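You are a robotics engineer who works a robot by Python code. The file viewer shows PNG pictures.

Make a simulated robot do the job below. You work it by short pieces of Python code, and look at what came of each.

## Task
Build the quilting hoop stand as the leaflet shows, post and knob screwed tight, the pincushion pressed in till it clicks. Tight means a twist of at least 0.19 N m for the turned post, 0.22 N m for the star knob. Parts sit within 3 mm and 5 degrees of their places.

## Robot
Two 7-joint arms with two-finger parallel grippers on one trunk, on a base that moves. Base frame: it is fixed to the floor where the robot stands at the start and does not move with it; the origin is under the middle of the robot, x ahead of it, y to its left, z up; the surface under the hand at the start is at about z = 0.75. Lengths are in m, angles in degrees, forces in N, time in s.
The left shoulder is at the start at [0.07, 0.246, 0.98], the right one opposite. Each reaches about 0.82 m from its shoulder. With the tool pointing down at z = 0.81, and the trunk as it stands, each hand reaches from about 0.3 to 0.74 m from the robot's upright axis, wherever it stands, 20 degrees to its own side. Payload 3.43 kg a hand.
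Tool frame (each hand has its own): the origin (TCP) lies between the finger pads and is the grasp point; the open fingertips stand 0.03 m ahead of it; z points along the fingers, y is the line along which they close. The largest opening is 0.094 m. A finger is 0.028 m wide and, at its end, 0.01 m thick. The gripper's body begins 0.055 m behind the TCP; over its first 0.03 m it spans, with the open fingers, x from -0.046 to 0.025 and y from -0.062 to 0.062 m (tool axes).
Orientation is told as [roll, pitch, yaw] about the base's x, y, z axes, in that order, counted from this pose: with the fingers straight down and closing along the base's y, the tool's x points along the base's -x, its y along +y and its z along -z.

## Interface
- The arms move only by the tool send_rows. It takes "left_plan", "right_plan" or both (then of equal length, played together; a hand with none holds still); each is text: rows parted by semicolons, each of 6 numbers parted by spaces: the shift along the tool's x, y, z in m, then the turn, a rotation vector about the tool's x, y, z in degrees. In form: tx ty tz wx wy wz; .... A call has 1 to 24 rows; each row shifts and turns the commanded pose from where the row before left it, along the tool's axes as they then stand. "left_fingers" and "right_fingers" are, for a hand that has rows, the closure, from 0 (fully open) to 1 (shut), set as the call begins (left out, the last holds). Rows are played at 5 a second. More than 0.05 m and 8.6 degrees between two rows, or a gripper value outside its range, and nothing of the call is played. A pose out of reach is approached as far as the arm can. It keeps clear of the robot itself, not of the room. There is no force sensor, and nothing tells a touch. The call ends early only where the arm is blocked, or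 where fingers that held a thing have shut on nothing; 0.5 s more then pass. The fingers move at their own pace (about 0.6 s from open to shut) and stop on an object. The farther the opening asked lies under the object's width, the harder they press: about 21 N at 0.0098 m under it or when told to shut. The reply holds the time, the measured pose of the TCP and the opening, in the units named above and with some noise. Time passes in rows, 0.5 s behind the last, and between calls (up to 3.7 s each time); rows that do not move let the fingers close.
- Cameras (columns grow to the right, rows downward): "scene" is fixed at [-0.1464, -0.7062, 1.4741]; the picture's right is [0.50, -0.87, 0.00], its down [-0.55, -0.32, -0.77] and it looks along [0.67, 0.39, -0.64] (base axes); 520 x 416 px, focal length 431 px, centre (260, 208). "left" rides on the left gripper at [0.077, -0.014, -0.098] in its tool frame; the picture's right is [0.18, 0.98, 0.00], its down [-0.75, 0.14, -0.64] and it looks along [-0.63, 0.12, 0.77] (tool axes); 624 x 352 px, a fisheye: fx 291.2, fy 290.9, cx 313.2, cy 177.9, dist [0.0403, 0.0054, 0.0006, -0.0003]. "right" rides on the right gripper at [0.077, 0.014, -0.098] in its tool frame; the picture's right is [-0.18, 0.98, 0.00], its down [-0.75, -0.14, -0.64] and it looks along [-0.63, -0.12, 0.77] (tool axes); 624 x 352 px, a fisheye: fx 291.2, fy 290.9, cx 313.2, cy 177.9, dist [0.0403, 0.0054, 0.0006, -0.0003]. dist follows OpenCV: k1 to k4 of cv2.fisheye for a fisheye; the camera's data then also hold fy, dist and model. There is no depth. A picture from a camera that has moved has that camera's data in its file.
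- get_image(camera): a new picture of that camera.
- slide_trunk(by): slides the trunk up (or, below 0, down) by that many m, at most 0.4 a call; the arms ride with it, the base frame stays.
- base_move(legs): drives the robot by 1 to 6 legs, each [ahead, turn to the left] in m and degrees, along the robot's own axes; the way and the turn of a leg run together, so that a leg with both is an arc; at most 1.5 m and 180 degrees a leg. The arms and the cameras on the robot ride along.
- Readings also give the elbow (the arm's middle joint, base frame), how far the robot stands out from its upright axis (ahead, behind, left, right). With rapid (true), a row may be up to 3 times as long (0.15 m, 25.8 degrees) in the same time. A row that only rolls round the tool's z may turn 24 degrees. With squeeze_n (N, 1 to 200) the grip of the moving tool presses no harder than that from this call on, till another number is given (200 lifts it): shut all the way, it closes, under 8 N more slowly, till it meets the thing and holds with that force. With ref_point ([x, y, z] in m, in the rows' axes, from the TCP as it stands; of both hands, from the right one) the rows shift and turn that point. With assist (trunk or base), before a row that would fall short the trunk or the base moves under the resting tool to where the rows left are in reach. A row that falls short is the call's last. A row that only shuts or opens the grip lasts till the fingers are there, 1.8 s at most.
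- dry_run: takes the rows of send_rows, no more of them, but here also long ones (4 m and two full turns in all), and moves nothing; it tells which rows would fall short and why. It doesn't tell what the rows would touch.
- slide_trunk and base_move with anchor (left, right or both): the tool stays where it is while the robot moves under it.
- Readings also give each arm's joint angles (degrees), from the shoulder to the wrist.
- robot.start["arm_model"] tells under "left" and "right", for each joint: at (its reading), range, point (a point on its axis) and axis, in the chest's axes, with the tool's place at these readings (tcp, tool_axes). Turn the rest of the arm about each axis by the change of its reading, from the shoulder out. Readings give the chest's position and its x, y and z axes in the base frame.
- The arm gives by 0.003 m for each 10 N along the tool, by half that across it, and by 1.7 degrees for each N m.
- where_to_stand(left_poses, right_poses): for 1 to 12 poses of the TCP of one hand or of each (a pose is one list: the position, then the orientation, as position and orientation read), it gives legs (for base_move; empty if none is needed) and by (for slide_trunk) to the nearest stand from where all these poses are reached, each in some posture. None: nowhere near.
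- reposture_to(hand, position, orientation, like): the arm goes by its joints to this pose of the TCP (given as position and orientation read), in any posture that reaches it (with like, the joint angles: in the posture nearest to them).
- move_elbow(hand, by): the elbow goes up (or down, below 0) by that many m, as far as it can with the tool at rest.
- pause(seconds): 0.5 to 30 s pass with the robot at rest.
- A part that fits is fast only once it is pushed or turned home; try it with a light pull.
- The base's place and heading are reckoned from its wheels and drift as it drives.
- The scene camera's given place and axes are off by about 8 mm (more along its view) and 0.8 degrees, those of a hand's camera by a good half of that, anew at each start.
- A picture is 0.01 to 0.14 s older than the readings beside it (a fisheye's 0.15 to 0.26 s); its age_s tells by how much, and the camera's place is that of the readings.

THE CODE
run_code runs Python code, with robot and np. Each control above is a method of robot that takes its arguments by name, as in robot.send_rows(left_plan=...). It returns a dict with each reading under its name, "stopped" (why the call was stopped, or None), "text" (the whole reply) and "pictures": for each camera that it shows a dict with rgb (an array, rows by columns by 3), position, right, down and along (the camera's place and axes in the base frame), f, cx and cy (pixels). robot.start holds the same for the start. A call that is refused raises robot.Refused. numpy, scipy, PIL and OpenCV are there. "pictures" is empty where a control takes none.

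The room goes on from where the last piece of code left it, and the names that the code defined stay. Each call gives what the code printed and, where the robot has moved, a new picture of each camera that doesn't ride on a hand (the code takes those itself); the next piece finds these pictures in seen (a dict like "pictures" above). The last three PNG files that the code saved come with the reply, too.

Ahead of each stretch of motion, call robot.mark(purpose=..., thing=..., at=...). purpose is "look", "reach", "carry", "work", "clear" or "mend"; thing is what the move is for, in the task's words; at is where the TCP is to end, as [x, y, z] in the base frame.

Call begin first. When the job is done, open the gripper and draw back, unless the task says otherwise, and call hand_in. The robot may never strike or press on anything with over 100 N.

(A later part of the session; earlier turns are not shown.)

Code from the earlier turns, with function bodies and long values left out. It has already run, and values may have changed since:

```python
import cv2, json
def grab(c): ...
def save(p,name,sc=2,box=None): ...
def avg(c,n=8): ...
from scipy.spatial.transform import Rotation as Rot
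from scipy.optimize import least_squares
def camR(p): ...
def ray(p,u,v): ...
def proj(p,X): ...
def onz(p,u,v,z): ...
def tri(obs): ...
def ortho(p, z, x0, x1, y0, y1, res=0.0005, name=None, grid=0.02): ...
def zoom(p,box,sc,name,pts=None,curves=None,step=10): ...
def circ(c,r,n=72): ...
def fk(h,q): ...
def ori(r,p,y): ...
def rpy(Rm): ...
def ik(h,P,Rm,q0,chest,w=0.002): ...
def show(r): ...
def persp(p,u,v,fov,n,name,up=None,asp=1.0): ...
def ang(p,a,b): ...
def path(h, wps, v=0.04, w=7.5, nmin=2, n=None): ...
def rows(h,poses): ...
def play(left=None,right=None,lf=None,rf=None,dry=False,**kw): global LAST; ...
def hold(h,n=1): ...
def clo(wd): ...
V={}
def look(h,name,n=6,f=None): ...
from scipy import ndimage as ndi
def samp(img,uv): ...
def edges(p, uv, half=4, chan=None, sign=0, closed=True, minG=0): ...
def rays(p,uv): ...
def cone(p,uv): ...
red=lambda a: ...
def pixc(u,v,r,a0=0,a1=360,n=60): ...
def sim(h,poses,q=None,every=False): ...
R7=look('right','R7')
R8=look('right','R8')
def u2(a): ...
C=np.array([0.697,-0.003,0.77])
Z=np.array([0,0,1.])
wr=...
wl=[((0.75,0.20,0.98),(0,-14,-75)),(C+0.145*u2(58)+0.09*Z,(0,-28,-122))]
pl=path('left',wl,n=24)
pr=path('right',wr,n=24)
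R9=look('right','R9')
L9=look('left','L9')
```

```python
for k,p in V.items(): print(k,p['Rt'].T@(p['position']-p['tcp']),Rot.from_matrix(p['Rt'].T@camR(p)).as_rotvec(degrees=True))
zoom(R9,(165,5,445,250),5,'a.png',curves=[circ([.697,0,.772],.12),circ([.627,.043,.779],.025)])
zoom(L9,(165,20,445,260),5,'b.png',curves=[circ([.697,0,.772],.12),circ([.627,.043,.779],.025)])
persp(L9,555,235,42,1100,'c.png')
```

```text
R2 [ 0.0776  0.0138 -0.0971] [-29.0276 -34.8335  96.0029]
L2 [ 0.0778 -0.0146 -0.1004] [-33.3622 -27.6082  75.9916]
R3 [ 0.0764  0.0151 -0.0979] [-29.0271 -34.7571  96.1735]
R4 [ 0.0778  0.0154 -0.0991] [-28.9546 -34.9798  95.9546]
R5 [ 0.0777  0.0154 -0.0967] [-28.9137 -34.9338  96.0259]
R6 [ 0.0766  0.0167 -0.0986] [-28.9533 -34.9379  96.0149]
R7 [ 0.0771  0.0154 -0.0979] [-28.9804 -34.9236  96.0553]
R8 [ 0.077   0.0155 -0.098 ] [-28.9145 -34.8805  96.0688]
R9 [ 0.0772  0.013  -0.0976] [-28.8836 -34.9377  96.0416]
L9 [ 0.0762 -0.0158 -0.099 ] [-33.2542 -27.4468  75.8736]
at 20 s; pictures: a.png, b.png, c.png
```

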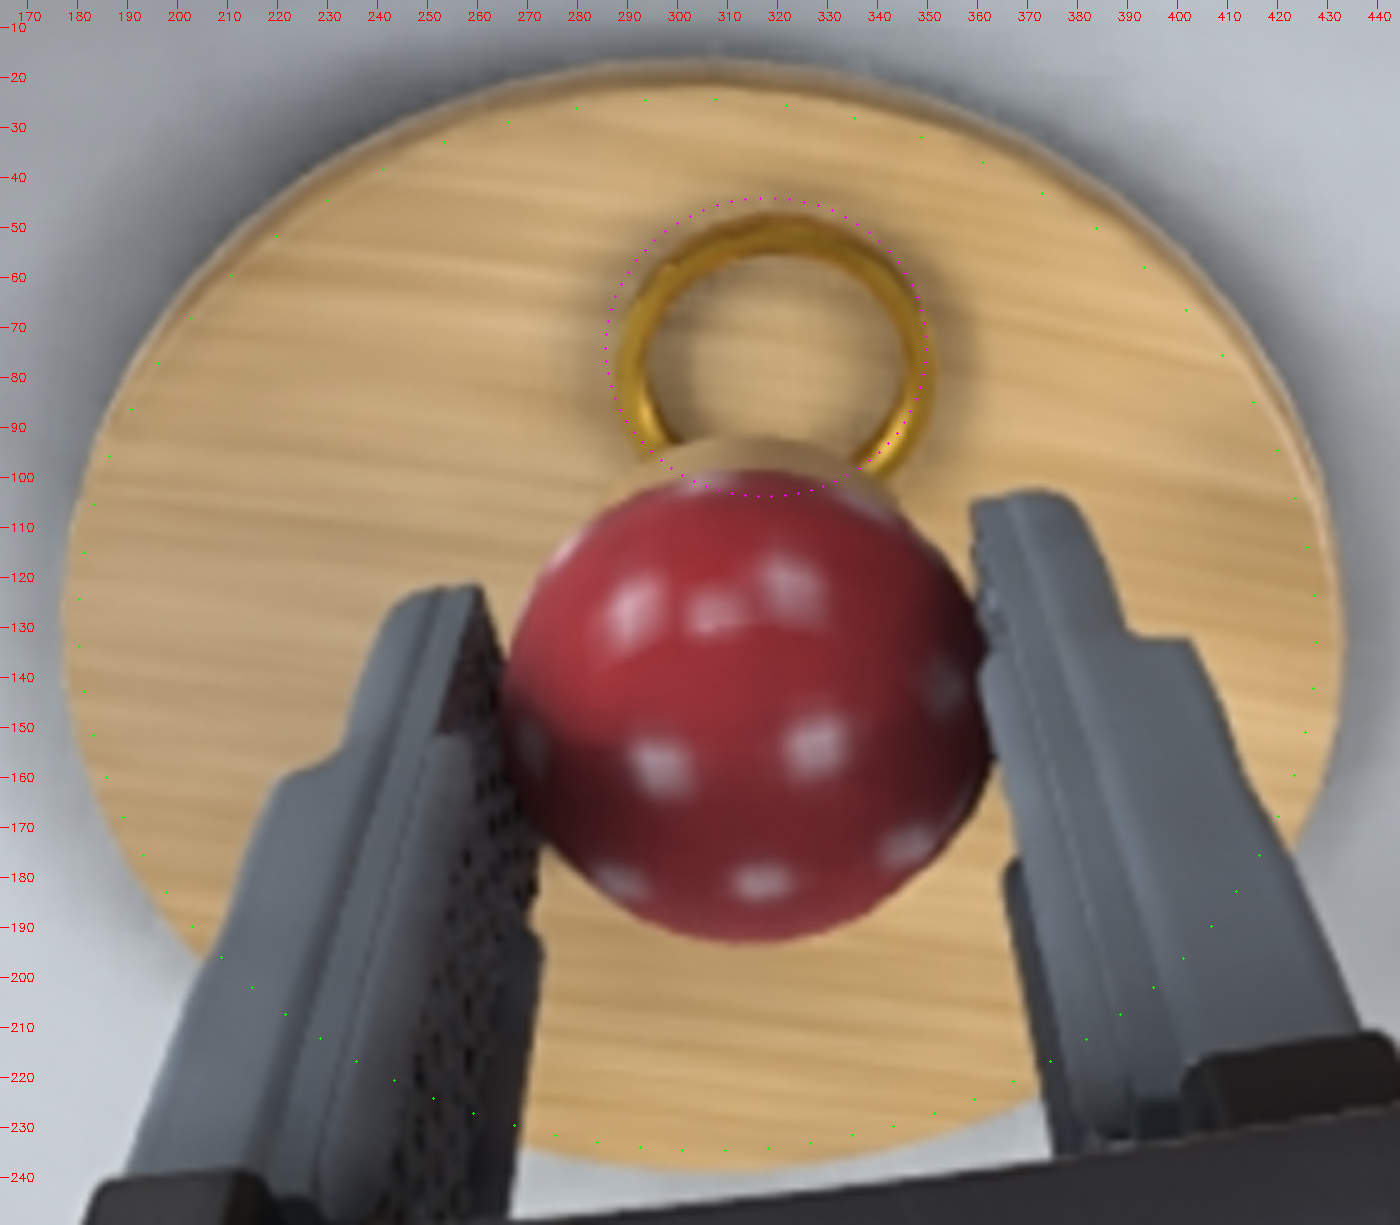

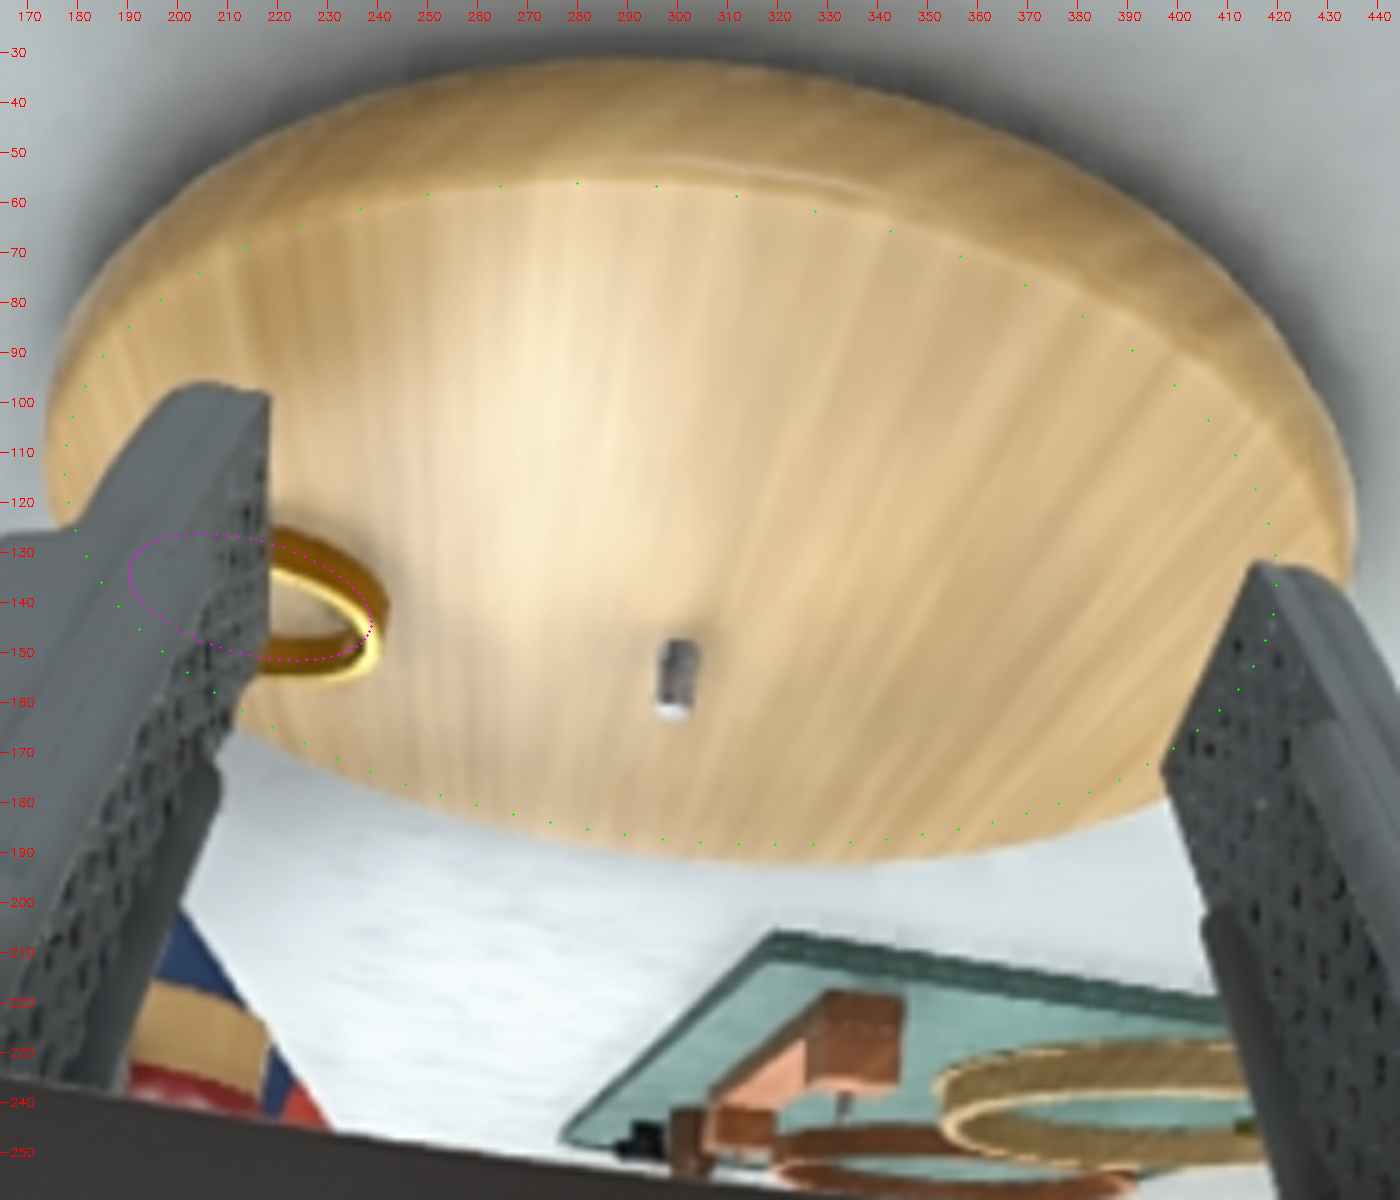

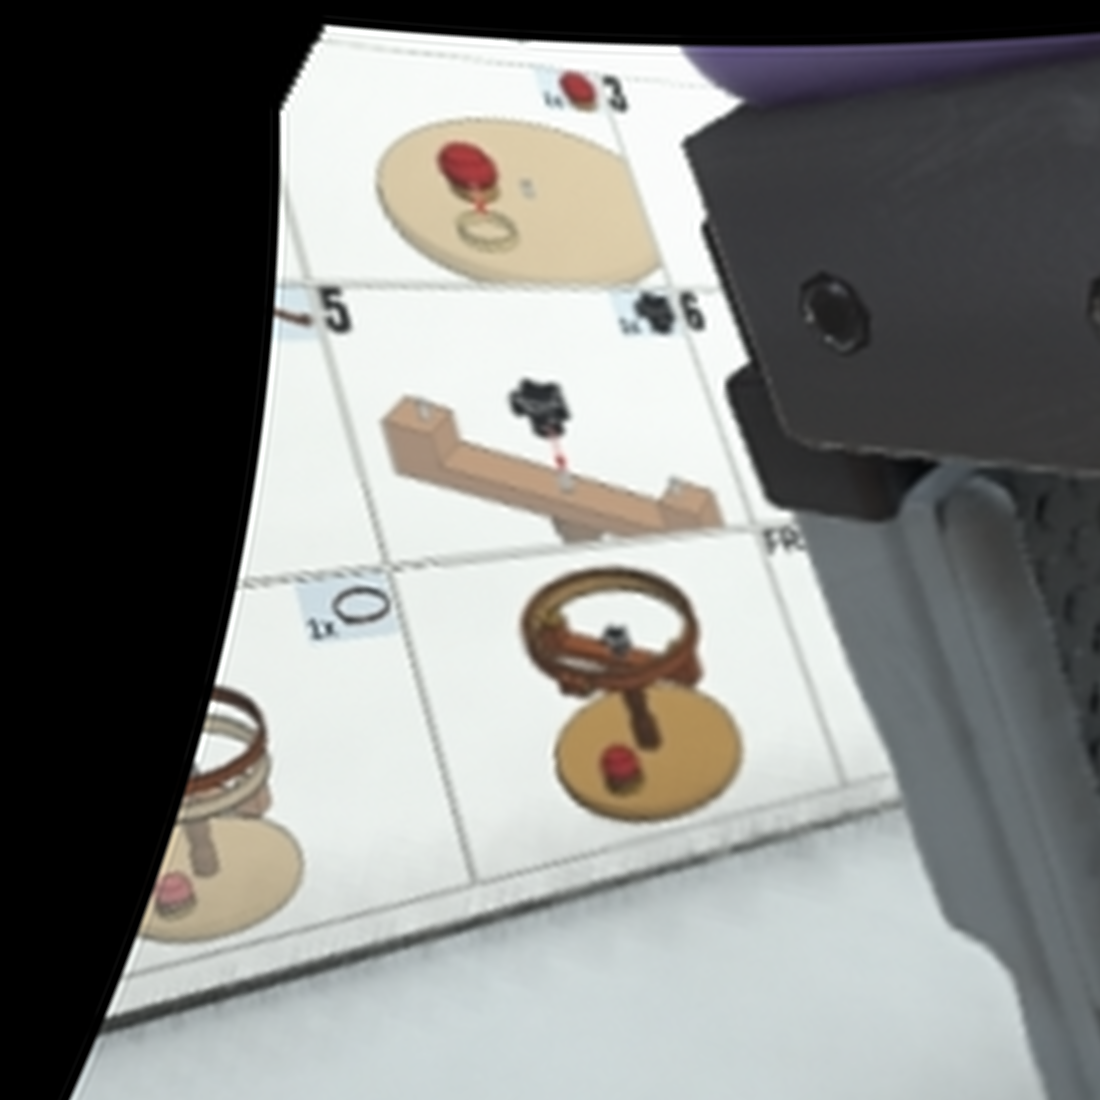

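```python
M0={'right':(np.array([.077,.0144,-.098]),Rot.from_rotvec([-28.95,-34.9,96.04],degrees=True).as_matrix())}
Fy=np.diag([1.,-1,1]);M0['left']=(Fy@M0['right'][0],Fy@M0['right'][1]@np.diag([-1.,1,1]));print(Rot.from_matrix(M0['left'][1]).as_rotvec(degrees=True))
PAR={};PRI={};OBS=[]
def par(n,v,s): PAR[n]=np.atleast_1d(np.array(v,float));PRI[n]=(PAR[n].copy(),np.broadcast_to(np.array(s,float),PAR[n].shape).copy())
dg=np.pi/180
for h in M0: par('m'+h,np.zeros(6),[.003]*3+[.4*dg]*3)
def rv(v): return cv2.Rodrigues(np.asarray(v,float))[0]
def mount(h): m=PAR['m'+h];return M0[h][0]+m[:3],rv(m[3:])@M0[h][1]
def tool(n):
    p=V[n]
    if 'v'+n not in PAR: par('v'+n,np.zeros(6),[.0006]*3+[.1*dg]*3)
    d=PAR['v'+n];return p['tcp']+d[:3],rv(d[3:])@p['Rt']
def cpose(n):
    P,Q=tool(n);t,m=mount(V[n]['hand']);return P+Q@t,Q@m
def cam(n,intool=False):
    o,Q=mount(V[n]['hand']) if intool else cpose(n);p=dict(V[n]);p.update(position=o,right=Q[:,0],down=Q[:,1],along=Q[:,2]);return p
def crays(n,uv):
    p=V[n];uv=np.atleast_2d(np.array(uv,float));x=(uv[:,0]-p['cx'])/p['f'];y=(uv[:,1]-p['cy'])/p['fy'];td=np.hypot(x,y)+1e-12;k=p['dist'];t=td
    for _ in range(20): t=td/(1+k[0]*t**2+k[1]*t**4+k[2]*t**6+k[3]*t**8)
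    return np.stack([x/td*np.sin(t),y/td*np.sin(t),np.cos(t)],1)
def gmask(n,dil=4):
    p=cam(n,True);m=np.zeros((352,624),np.uint8);o=p['open']/2
    for s in(-1,1):
        for (z0,z1,y0,y1,xx) in[(0.005,.03,o,o+.011,.014),(-.055,.008,o-.002,o+.017,.015),(-.08,-.046,o,o+.02,.02)]:
            X=np.array([[x,s*y,z] for x in(-xx,xx) for y in(y0,y1) for z in np.linspace(z0,z1,5)])
            cv2.fillConvexPoly(m,cv2.convexHull(proj(p,X).round().astype(np.int32)),1)
    b=[(135,257),(300,245),(495,217),(527,285),(548,352),(105,352),(112,315)] if p['hand']=='right' else [(125,228),(300,255),(508,266),(533,335),(533,352),(77,352),(90,303)]
    cv2.fillPoly(m,[np.array(b,np.int32)],1);m[0]=m[-1]=1;m[:,0]=m[:,-1]=1
    return ndi.binary_dilation(m,iterations=dil)
def vis(n,uv,m=None):
    m=gmask(n) if m is None else m;i=np.round(uv).astype(int);ok=(i[:,0]>=0)&(i[:,0]<624)&(i[:,1]>=0)&(i[:,1]<352)
    ok[ok]=~m[i[ok,1],i[ok,0]];return ok
def circres(o,D,c,r,nrm=np.array([0,0,1.])):
    t=((c-o)@nrm)/(D@nrm);X=o+D*t[:,None]-c;U=X/np.linalg.norm(X,axis=1)[:,None];W=c+r*U-o
    N=np.cross(W,np.cross(nrm,U));N/=np.linalg.norm(N,axis=1)[:,None];return (N*D).sum(1)*291
def addcirc(n,tag,fn,side=0,half=3,chan=None,sign=0,minG=4,N=120,keep=None,sig=0.6):
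    # side +1: where the outward normal faces the camera, -1: the rest
    c,r=fn();p=cam(n);X=circ(c,r,N);uv=proj(p,X);ok=vis(n,uv)
    f=((X-c)[:,:2]*(p['position']-X)[:,:2]).sum(1)
    if side: ok&=f*side>0
    if keep: ok&=keep(uv,X)
    e,k,g=edges(p,uv,half,chan,sign,minG=minG);ok&=k
    OBS[:]=[o for o in OBS if not(o['n']==n and o['tag']==tag)]
    if ok.sum()>3:
        D=crays(n,e[ok])
        OBS.append(dict(n=n,tag=tag,uv=e[ok],sig=sig*max(1,np.sqrt(ok.sum()/20)),f=lambda o,Q,D=D:circres(o,D@Q.T,*fn())))
def addpt(n,tag,fn,uv,sig=0.6,intool=False):
    d=crays(n,[uv])[0];a=np.cross(d,[0,1,0]);a/=np.linalg.norm(a);B=np.array([-a,-np.cross(d,a)])
    def f(o,Q):
        if intool: o,Q=mount(V[n]['hand'])
        w=(fn()-o)@Q;return B@w/np.linalg.norm(w)*291
    OBS[:]=[o for o in OBS if not(o['n']==n and o['tag']==tag)];OBS.append(dict(n=n,tag=tag,uv=np.array([uv],float),sig=sig,f=f))
def solve(names=None,sel=None,verbose=True):
    ob=[o for o in OBS if sel is None or sel(o)]
    for o in ob: tool(o['n'])
    names=list(names or PAR);ix=np.cumsum([0]+[len(PAR[k]) for k in names])
    mu=np.concatenate([PRI[k][0] for k in names]);sg=np.concatenate([PRI[k][1] for k in names]);vs={o['n'] for o in ob}
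    def f(x):
        v=mu+x*sg
        for i,k in enumerate(names): PAR[k]=v[ix[i]:ix[i+1]]
        cp={n:cpose(n) for n in vs};out=[]
        for o in ob:
            e=o['f'](*cp[o['n']]);out.append(np.sign(e)*np.sqrt(np.log1p(e*e))/o['sig'])
        return np.concatenate(out+[x])
    s=least_squares(f,(np.concatenate([PAR[k] for k in names])-mu)/sg,method='lm',diff_step=None,max_nfev=30*len(mu),xtol=1e-5,ftol=1e-5,jac=lambda x:(lambda f0:np.stack([(f(x+1e-4*e)-f0)/1e-4 for e in np.eye(len(x))],1))(f(x)));f(s.x)
    sd=np.sqrt(np.diag(np.linalg.inv(s.jac.T@s.jac)))*sg
    if verbose:
        for i,k in enumerate(names):
            if verbose is True and k[0]=='v': continue
            if isinstance(verbose,(list,tuple)) and k not in verbose: continue
            print(k,(PAR[k]*1000).round(1),'+-',(sd[ix[i]:ix[i+1]]*1000).round(1))
        print(' '.join('%s.%s:%d/%.1f'%(o['n'],o['tag'],len(o['uv']),e) for o in ob for e in [np.median(abs(o['f'](*cpose(o['n']))))*1.48] if e>0.55))
def showobs(n,box,sc,name,**kw):
    p=cam(n);cs=[p['position']+rays(p,o['uv']) for o in OBS if o['n']==n];zoom(p,box,sc,name,curves=cs,**kw)
P_=lambda k,i=0:PAR[k][i]
xyz=lambda k,z:np.r_[PAR[k][:2],z]
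org=lambda a:a[...,0]-a[...,2]
par('zt',.757,.01);par('oh',[.575,-.706],.02);par('ohd',[.113,.121,.018],.01)
for n in('R3',):
    zoom(cam(n),(20,40,260,250),5,'a.png',curves=[circ(xyz('oh',.775),.113),circ(xyz('oh',.775),.121)])
ortho(cam('R2'),.785,.55,.9,-.66,-.25,0.0004,'b.png');ortho(cam('R3'),.775,.42,.74,-.89,-.55,0.0004,'c.png')
```

```text
[-33.2419 -27.5746  75.9447]
at 20 s; pictures: a.png, b.png, c.png
```

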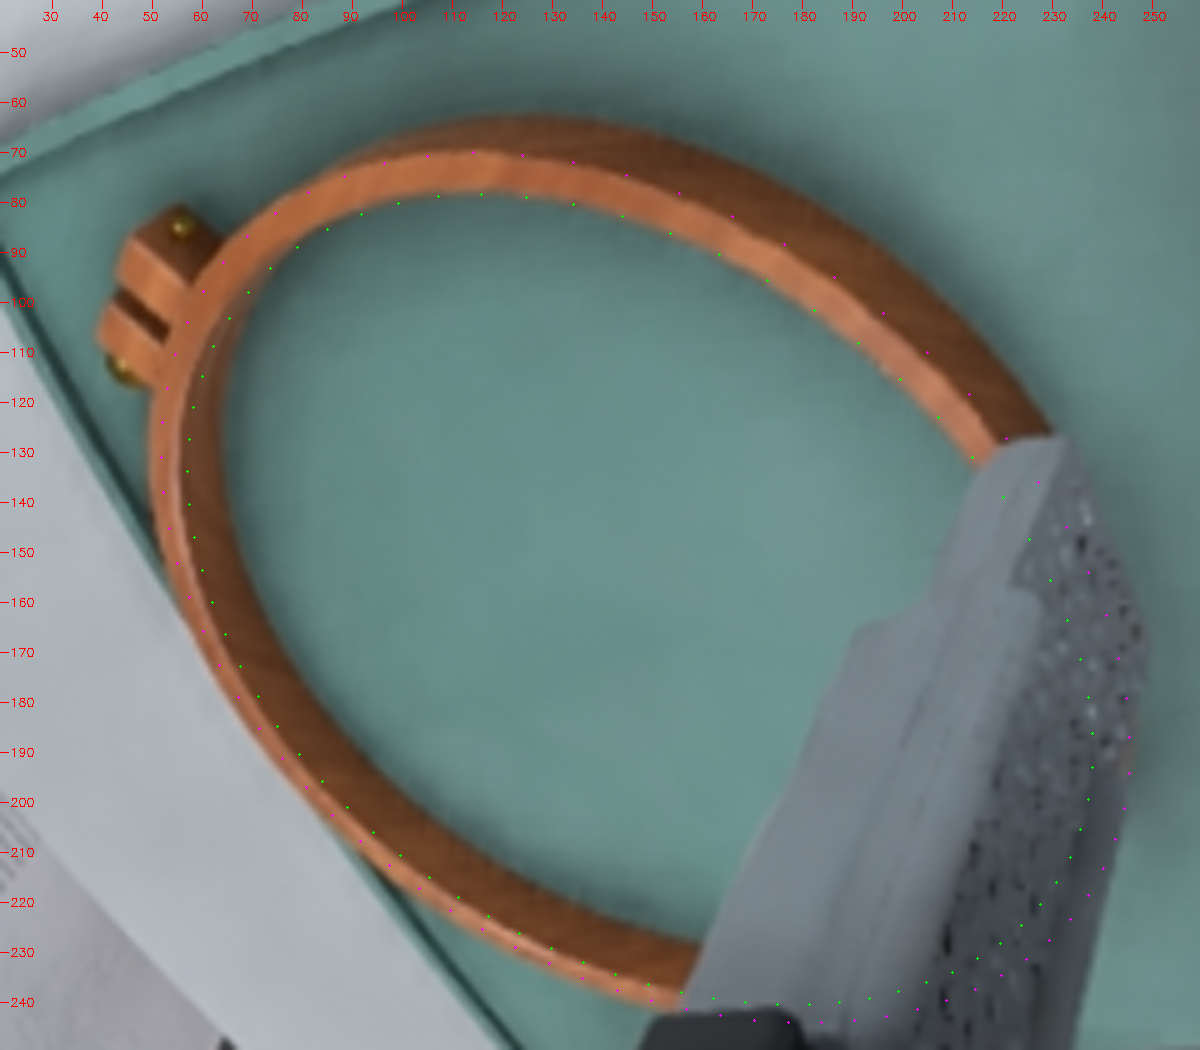

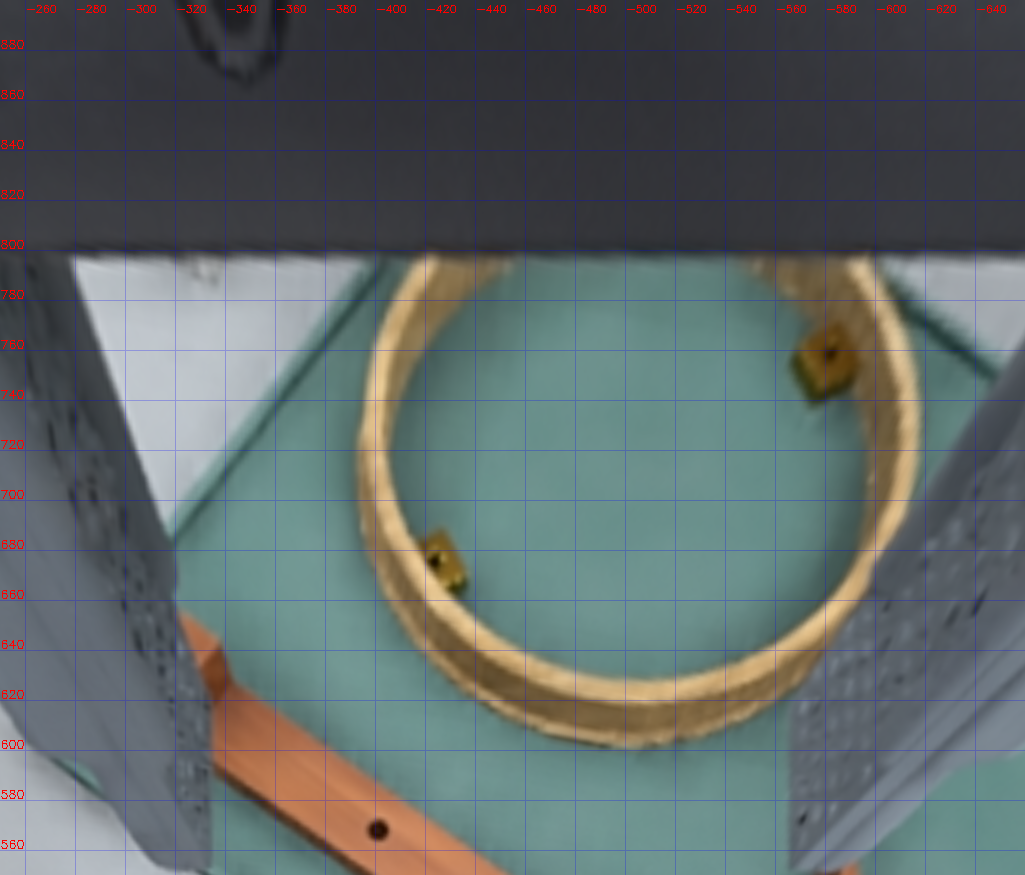

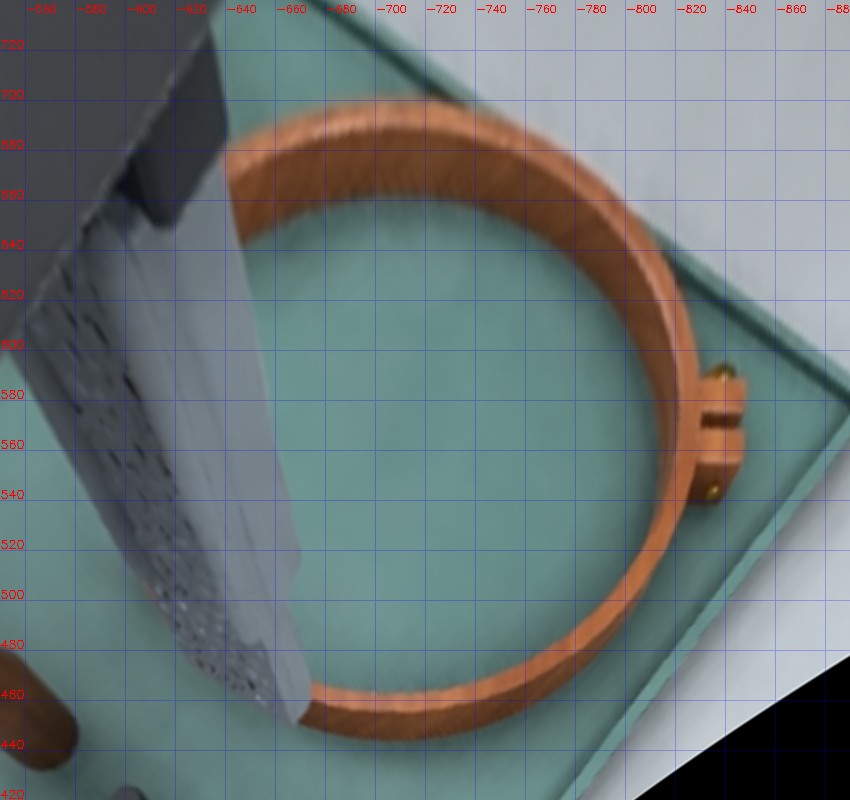

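```python
import time
PAR['oh']=np.array([.575,-.707]);PAR['ohd']=np.array([.112,.120,.018]);PAR['zt'][0]=.759
par('ih',[.727,-.506],.02);par('ihd',[.103,.111,.028],.01)
par('B',[.697,-.002,.774],.02);par('Bd',[.124,.022,.122],.01);par('ring',[.6285,.043],.02);par('ringd',[.0205,.025,.007],.003)
par('knob',[.4007,-.6025],.02);par('knobd',[.013,.026],.005)
def obs_oh(n,half,c='oh',z='zt',keep=None):
    zz=lambda:P_(z)
    addcirc(n,'oh_ob',lambda:(xyz(c,zz()),P_('ohd',1)),+1,half,org,+1,keep=keep)
    addcirc(n,'oh_ot',lambda:(xyz(c,zz()+P_('ohd',2)),P_('ohd',1)),-1,half,org,+1,keep=keep)
    addcirc(n,'oh_it',lambda:(xyz(c,zz()+P_('ohd',2)),P_('ohd',0)),+1,half,org,-1,keep=keep)
    addcirc(n,'oh_ib',lambda:(xyz(c,zz()),P_('ohd',0)),-1,half,org,-1,keep=keep)
def obs_ih(n,half,c='ih',z='zt'):
    zz=lambda:P_(z)
    addcirc(n,'ih_ot',lambda:(xyz(c,zz()+P_('ihd',2)),P_('ihd',1)),-1,half,org,+1)
    addcirc(n,'ih_it',lambda:(xyz(c,zz()+P_('ihd',2)),P_('ihd',0)),+1,half,org,-1)
    addcirc(n,'ih_ib',lambda:(xyz(c,zz()),P_('ihd',0)),-1,half,org,-1)
def obs_B(n,half,c='B',keep=None):
    addcirc(n,'B_t',lambda:(PAR[c],P_('Bd',2)),-1,half,org,+1,minG=10,keep=keep)
    addcirc(n,'B_b',lambda:(PAR[c]-Z*P_('Bd',1),P_('Bd',0)),+1,half,org,+1,minG=8,keep=keep)
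def obs_knob(n,half):
    addcirc(n,'knob',lambda:(xyz('knob',P_('zt')+P_('knobd',1)),P_('knobd',0)),0,half,N=30)
par('fd',[.0005,0,0],[.0015,.0004,.0004])
ft=lambda n,s,x:(lambda:np.array([x*(.014+P_('fd',1)),s*(V[n]['open']/2+P_('fd')),.03+P_('fd',2)]))
for n,s,x,uv in[('R2',-1,1,(217.3,129.8)),('R2',-1,-1,(234.5,171)),('R2',1,1,(407,98.3)),('R6',1,1,(387.6,100.5)),('R7',-1,1,(233.3,126.2)),('R7',-1,-1,(249.8,168.5)),('R9',-1,1,(260.8,121.2)),('R9',1,1,(358.5,104.5)),
   ('L9',-1,1,(218.7,98.5)),('L9',1,1,(415.3,131.3)),('L9',1,-1,(396.8,173.5))]:
    addpt(n,'f%d%d'%(s,x),ft(n,s,x),uv,0.7,True)
for half in(6,3):
    t0=time.time()
    for n in('R2','R3','R4','R5','R6','R7'): obs_oh(n,half)
    for n in('R2','R9'): obs_ih(n,half)
    for n in('R2','R9','L2','L9'): obs_B(n,half)
    solve();print(time.time()-t0)
showobs('R9',(0,0,624,352),2,'a.png',step=40);showobs('R2',(0,0,624,352),2,'b.png',step=40);showobs('L9',(0,0,624,352),2,'c.png',step=40)
```

```text
mright [-0.7 -1.   1.9 -3.9  1.2 -2.6] +- [0.5 0.3 0.8 1.1 1.1 1.4]
mleft [-2.2 -0.9  6.8 -1.8 -2.4  1.9] +- [0.6 0.6 0.8 2.3 2.8 3.6]
zt [756.8] +- [0.8]
oh [ 574.9 -707.1] +- [0.6 0.5]
ohd [112.8 120.6  18.5] +- [0.3 0.3 0.2]
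ih [ 734.4 -505.6] +- [0.7 0.6]
ihd [103.3 111.8  22.1] +- [0.3 0.4 0.5]
B [700.4  -0.3 773.6] +- [0.6 0.5 1. ]
Bd [125.5  18.8 124. ] +- [0.4 0.9 0.4]
ring [628.5  43. ] +- [20. 20.]
ringd [20.5 25.   7. ] +- [3. 3. 3.]
knob [ 400.7 -602.5] +- [20. 20.]
knobd [13. 26.] +- [5. 5.]
fd [ 0.9 -0.2 -0.2] +- [0.3 0.2 0.4]
R9.f-11:1/0.6 L9.f-11:1/0.6 L9.B_b:29/0.6
7.183014154434204
mright [-0.7 -1.   2.  -3.9  1.1 -2.4] +- [0.5 0.3 0.8 1.1 1.1 1.4]
mleft [-2.3 -1.   7.  -2.  -2.7  1.3] +- [0.6 0.6 0.8 2.3 2.7 3.6]
zt [756.8] +- [0.8]
oh [ 574.8 -707.1] +- [0.6 0.5]
ohd [112.8 120.6  18.5] +- [0.3 0.3 0.2]
ih [ 734.4 -505.6] +- [0.7 0.5]
ihd [103.4 111.5  22.2] +- [0.3 0.4 0.5]
B [700.7  -0.1 773. ] +- [0.5 0.5 0.9]
Bd [125.5  18.3 124.9] +- [0.4 0.7 0.4]
ring [628.5  43. ] +- [20. 20.]
ringd [20.5 25.   7. ] +- [3. 3. 3.]
knob [ 400.7 -602.5] +- [20. 20.]
knobd [13. 26.] +- [5. 5.]
fd [ 0.9 -0.2 -0.2] +- [0.3 0.2 0.4]
R9.f-11:1/0.6 L9.f-11:1/0.6
1.9884474277496338
at 20 s; pictures: a.png, b.png, c.png
```

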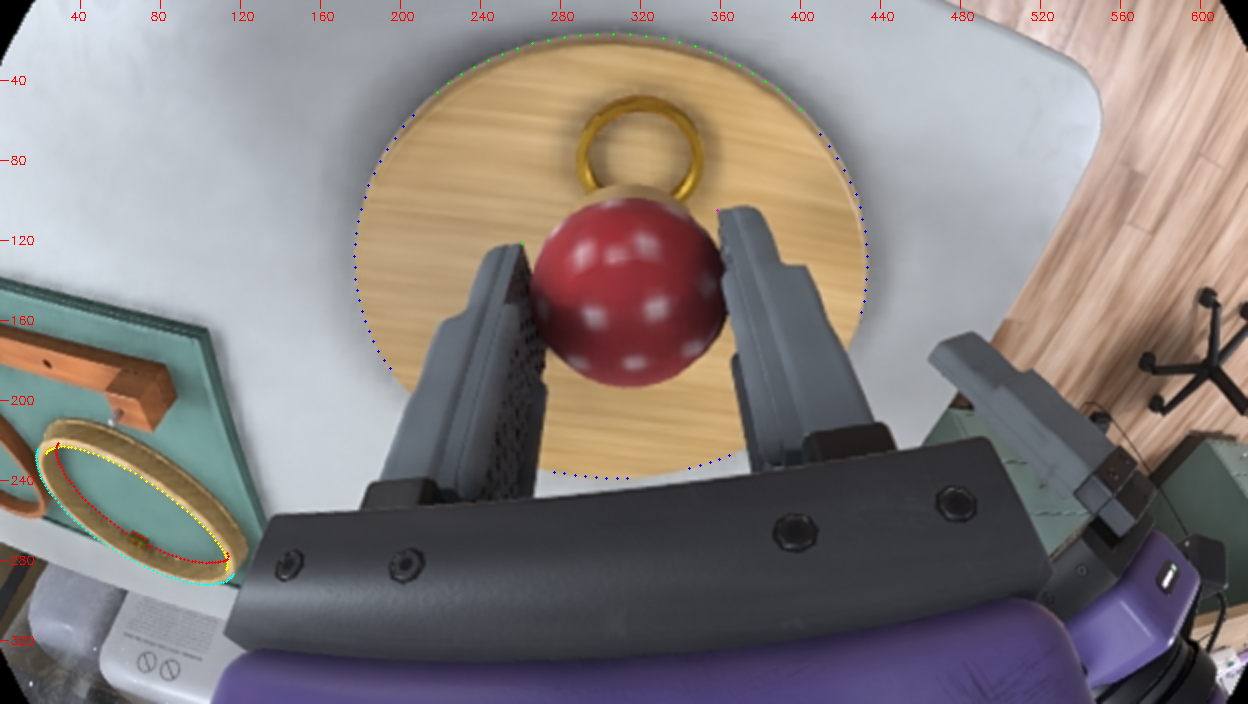

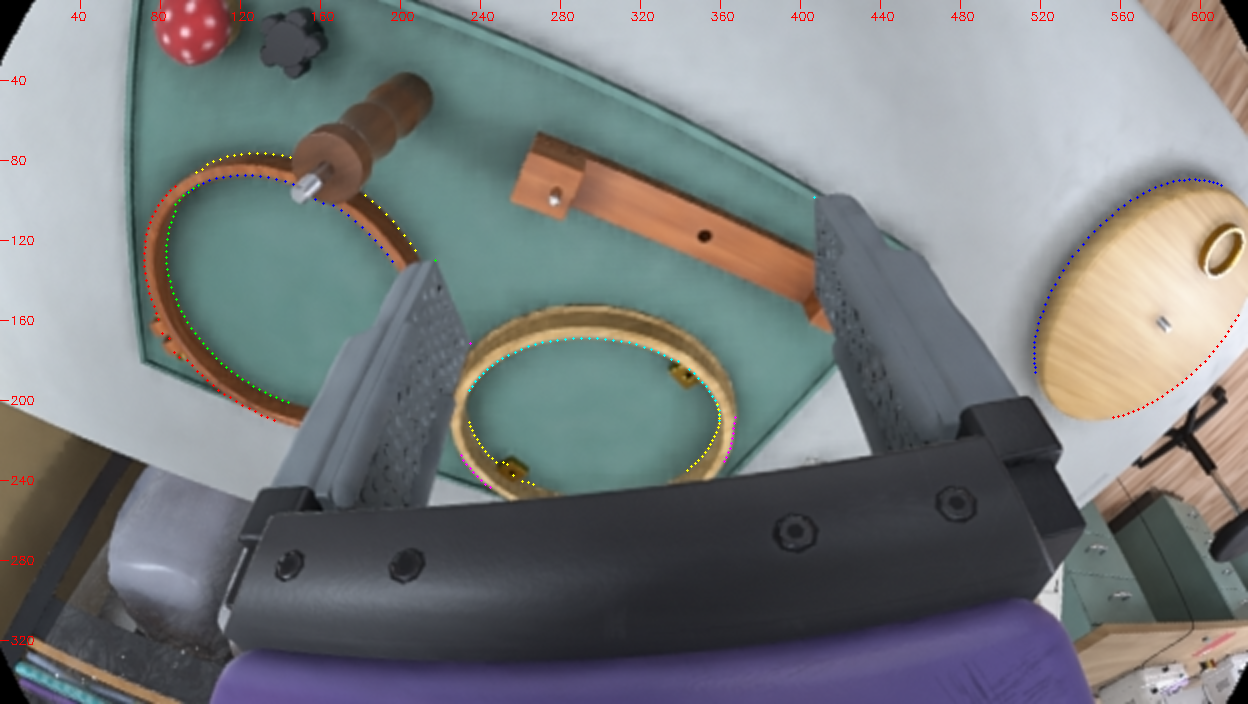

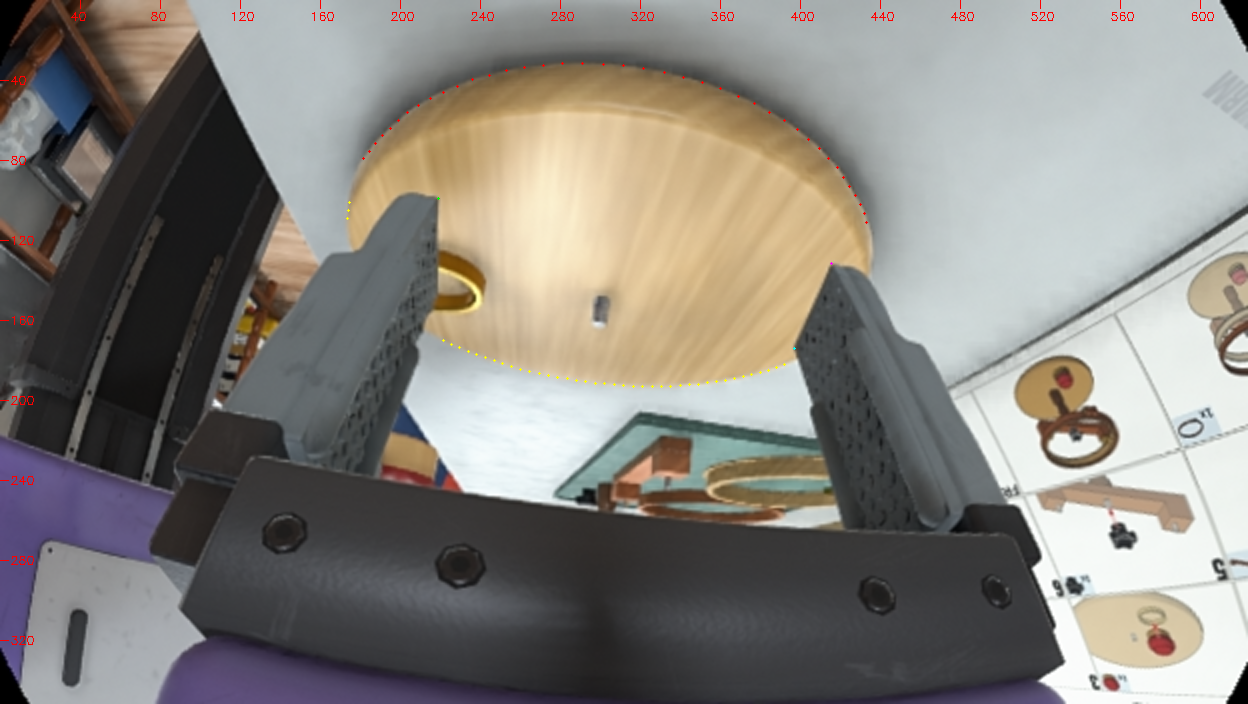

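```python
par('zb',.775,.005);par('sth',.014,.005)
addpt('L9','studt',lambda:xyz('B',P_('zb')+P_('sth')),(299.2,161.8));addpt('L9','studb',lambda:xyz('B',P_('zb')),(300.5,149.2))
blu=lambda a:-a[...,2]
def obs_ring(n,half,keep=None):
    zb=lambda:P_('zb');zr=lambda:P_('zb')+P_('ringd',2)
    addcirc(n,'r_ob',lambda:(xyz('ring',zb()),P_('ringd',1)),+1,half,blu,+1,N=48,keep=keep)
    addcirc(n,'r_ot',lambda:(xyz('ring',zr()),P_('ringd',1)),-1,half,blu,+1,N=48,keep=keep)
    addcirc(n,'r_it',lambda:(xyz('ring',zr()),P_('ringd',0)),+1,half,blu,-1,N=48,keep=keep)
    addcirc(n,'r_ib',lambda:(xyz('ring',zb()),P_('ringd',0)),-1,half,blu,-1,N=48,keep=keep)
for half in(4,2.5):
    obs_ring('R9',half,lambda uv,X:uv[:,1]<90);obs_ring('L9',half);obs_ring('R2',half)
    solve(verbose=['ring','ringd','zb','sth','B','vR9','vL9','vR2','vR3','vR5','vR6','vR7'])
showobs('R9',(270,30,370,120),10,'a.png')
pt=cam('R8',True)
e,ok,_=edges(R8,pixc(314.5,146.5,48.5),chan=red);m=ok&vis('R8',e)
def ellres(x,D,o):
    s=np.array([1/x[3],1/x[3],1/x[4]]);oo=(o-x[:3])*s;dd=D*s;dd/=np.linalg.norm(dd,axis=1)[:,None]
    return (np.linalg.norm(np.cross(oo,dd),axis=1)-1)*48
D=rays(pt,e[m]);s=least_squares(lambda x:np.r_[ellres(x,D,pt['position']),(x[3]-.024)*1e4],[0,0,.02,.024,.02],loss='soft_l1');print('ellipsoid in tool',s.x)
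zf=tool('R8')[0][2]-P_('zt');print('foot z',zf)
e,ok,_=edges(R8,pixc(314.5,131,40,225,315,20),half=3,chan=org,closed=False);X=np.array([onz(pt,*q,zf) for q in e[ok]])
for rr in(.0195,.02,.0205):
    s=least_squares(lambda c:np.hypot(*(X[:,:2]-c).T)-rr,[0,0]);print(rr,s.x,s.fun.std())
```

```text
vR3 [ 0.4 -0.3  0.3  0.5 -0.6 -0.3] +- [0.4 0.4 0.5 1.5 1.3 1.6]
vR2 [ 1.1  0.1 -1.1 -0.2  1.6  1.1] +- [0.4 0.5 0.4 1.  1.3 1.2]
B [701.   -0.4 772.6] +- [0.5 0.5 0.9]
ring [631.7  42.7] +- [0.5 0.5]
ringd [20.1 24.8  5.4] +- [0.1 0.1 0.3]
vR5 [-1.  -0.6 -0.9  0.6  1.9 -1.5] +- [0.4 0.4 0.5 1.5 1.2 1.6]
vR6 [-1.3  0.8  0.2  0.2  0.7  0.8] +- [0.3 0.4 0.4 1.5 1.2 1.6]
vR7 [ 0.4  0.2  1.1 -0.5 -0.2  0.4] +- [0.3 0.4 0.4 1.5 1.1 1.6]
vR9 [ 0.2 -1.   1.1 -7.4 -1.5 -0.4] +- [0.5 0.4 0.5 1.1 1.4 1.4]
vL9 [-0.5  0.7  0.   1.2  1.  -0.4] +- [0.5 0.5 0.5 1.6 1.6 1.7]
zb [774.3] +- [0.8]
sth [13.5] +- [0.7]
R9.f-11:1/0.6 L9.f-11:1/0.7 R9.B_t:53/0.6 R9.r_ot:12/0.9 L9.r_ot:9/0.9
vR3 [ 0.4 -0.3  0.3  0.4 -0.6 -0.3] +- [0.4 0.4 0.5 1.5 1.3 1.6]
vR2 [ 1.2  0.1 -1.1 -0.1  1.6  0.9] +- [0.4 0.5 0.4 1.  1.3 1.2]
B [700.9  -0.3 772.9] +- [0.5 0.5 0.9]
ring [632.2  42.6] +- [0.5 0.5]
ringd [20.1 24.8  5.2] +- [0.1 0.1 0.3]
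vR5 [-1.  -0.6 -0.9  0.5  1.9 -1.5] +- [0.4 0.4 0.5 1.5 1.2 1.6]
vR6 [-1.3  0.8  0.2  0.2  0.7  0.8] +- [0.3 0.4 0.4 1.5 1.2 1.6]
vR7 [ 0.4  0.2  1.1 -0.5 -0.2  0.4] +- [0.3 0.4 0.4 1.5 1.1 1.6]
vR9 [ 0.1 -1.1  1.1 -7.4 -1.8 -0.2] +- [0.5 0.4 0.5 1.1 1.4 1.4]
vL9 [-0.5  0.7  0.   1.1  1.  -0.7] +- [0.5 0.5 0.5 1.6 1.6 1.7]
zb [774.5] +- [0.8]
sth [13.4] +- [0.7]
R9.f-11:1/0.6 L9.f-11:1/0.6 R9.B_t:53/0.6 R9.r_ot:9/0.7 L9.r_ot:10/1.0 L9.r_it:9/0.6 L9.r_ib:7/0.8
ellipsoid in tool [-0.001  -0.0003  0.0214  0.024   0.0198]
foot z 0.04558772650619647
0.0195 [-0.0015  0.0001] 9.691145833250726e-05
0.02 [-0.002 -0.   ] 5.416627391664175e-05
0.0205 [-0.0026 -0.0001] 5.251622717384151e-05
at 20 s; pictures: a.png
```

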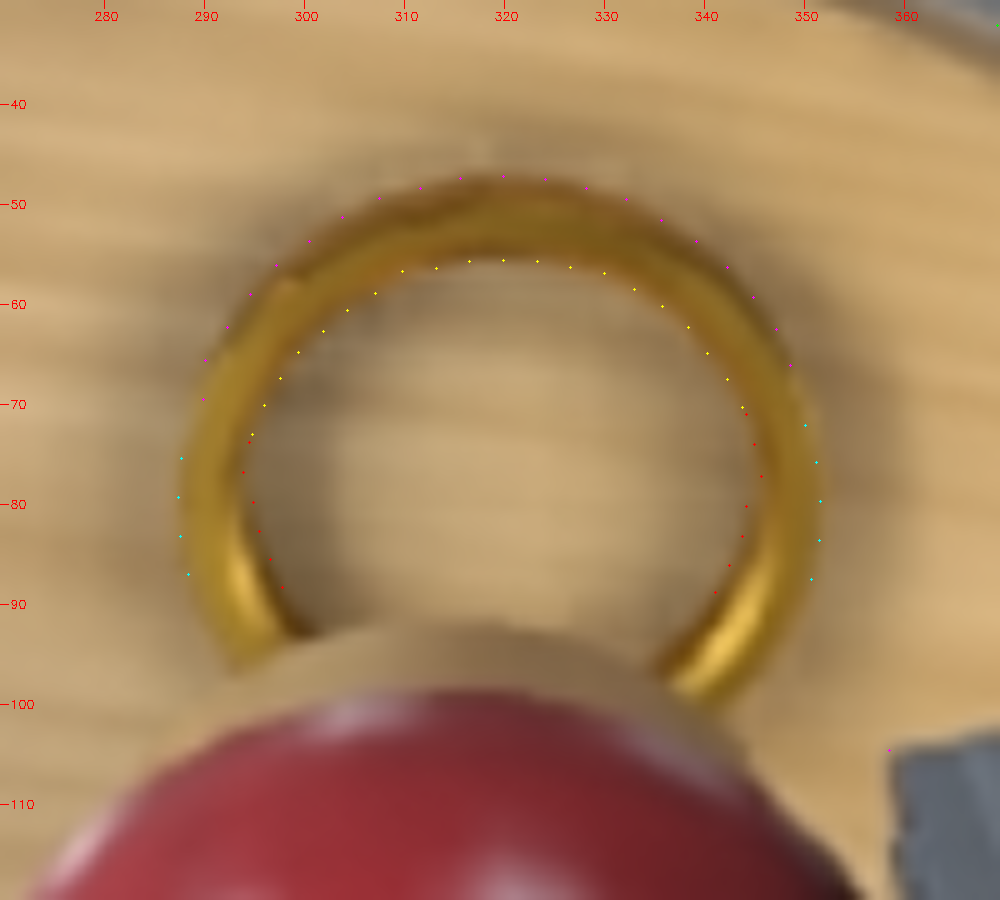

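```python
for k in PAR:
    if k[0]=='v': PRI[k]=(np.zeros(6),np.array([.0008]*3+[.2*dg]*3))
def tool(n):
    p=V[n]
    if 'v'+n not in PAR: par('v'+n,np.zeros(6),[.0008]*3+[.2*dg]*3)
    d=PAR['v'+n];return p['tcp']+d[:3],rv(d[3:])@p['Rt']
C=np.array([.701,0,.775])
pr=path('right',[((0.632,0.041,0.835),(0,0,-12))],n=6);pl=path('left',[(C+.115*u2(58)+.038*Z,(0,-38,-122))],n=6)
r=play(left=pl,right=pr,lf=clo(.04));look('right','R10');look('left','L10')
zoom(cam('R10'),(250,60,390,160),8,'a.png',curves=[circ(xyz('ring',.7745),.0248)])
zoom(cam('L10'),(150,90,450,270),4,'b.png',curves=[circ(xyz('ring',.7745),.0248)])
```

```text
left n 6 t 21.3 [0.761, 0.0996, 0.8116] [0.0, -37.8, -122.1] open 0.0403 err mm [-0.9  2.1 -1.4] [ 0.2 -0.1 -0.1] q [103.3, 22.8, 47.7, 67.0, 2.8, -81.0, -84.1] el [0.5541, 0.3379, 1.1029]
right n 6 t 21.3 [0.6312, 0.0422, 0.8338] [0.3, 0.0, -11.8] open 0.0467 err mm [-0.8  1.2 -1.2] [ 0.3 -0.1  0.2] q [73.6, 13.2, 100.3, 98.2, -63.3, -121.6, 136.1] el [0.5558, -0.2824, 0.9844]
at 21 s; pictures: scene, l.png, a.png, b.png
```

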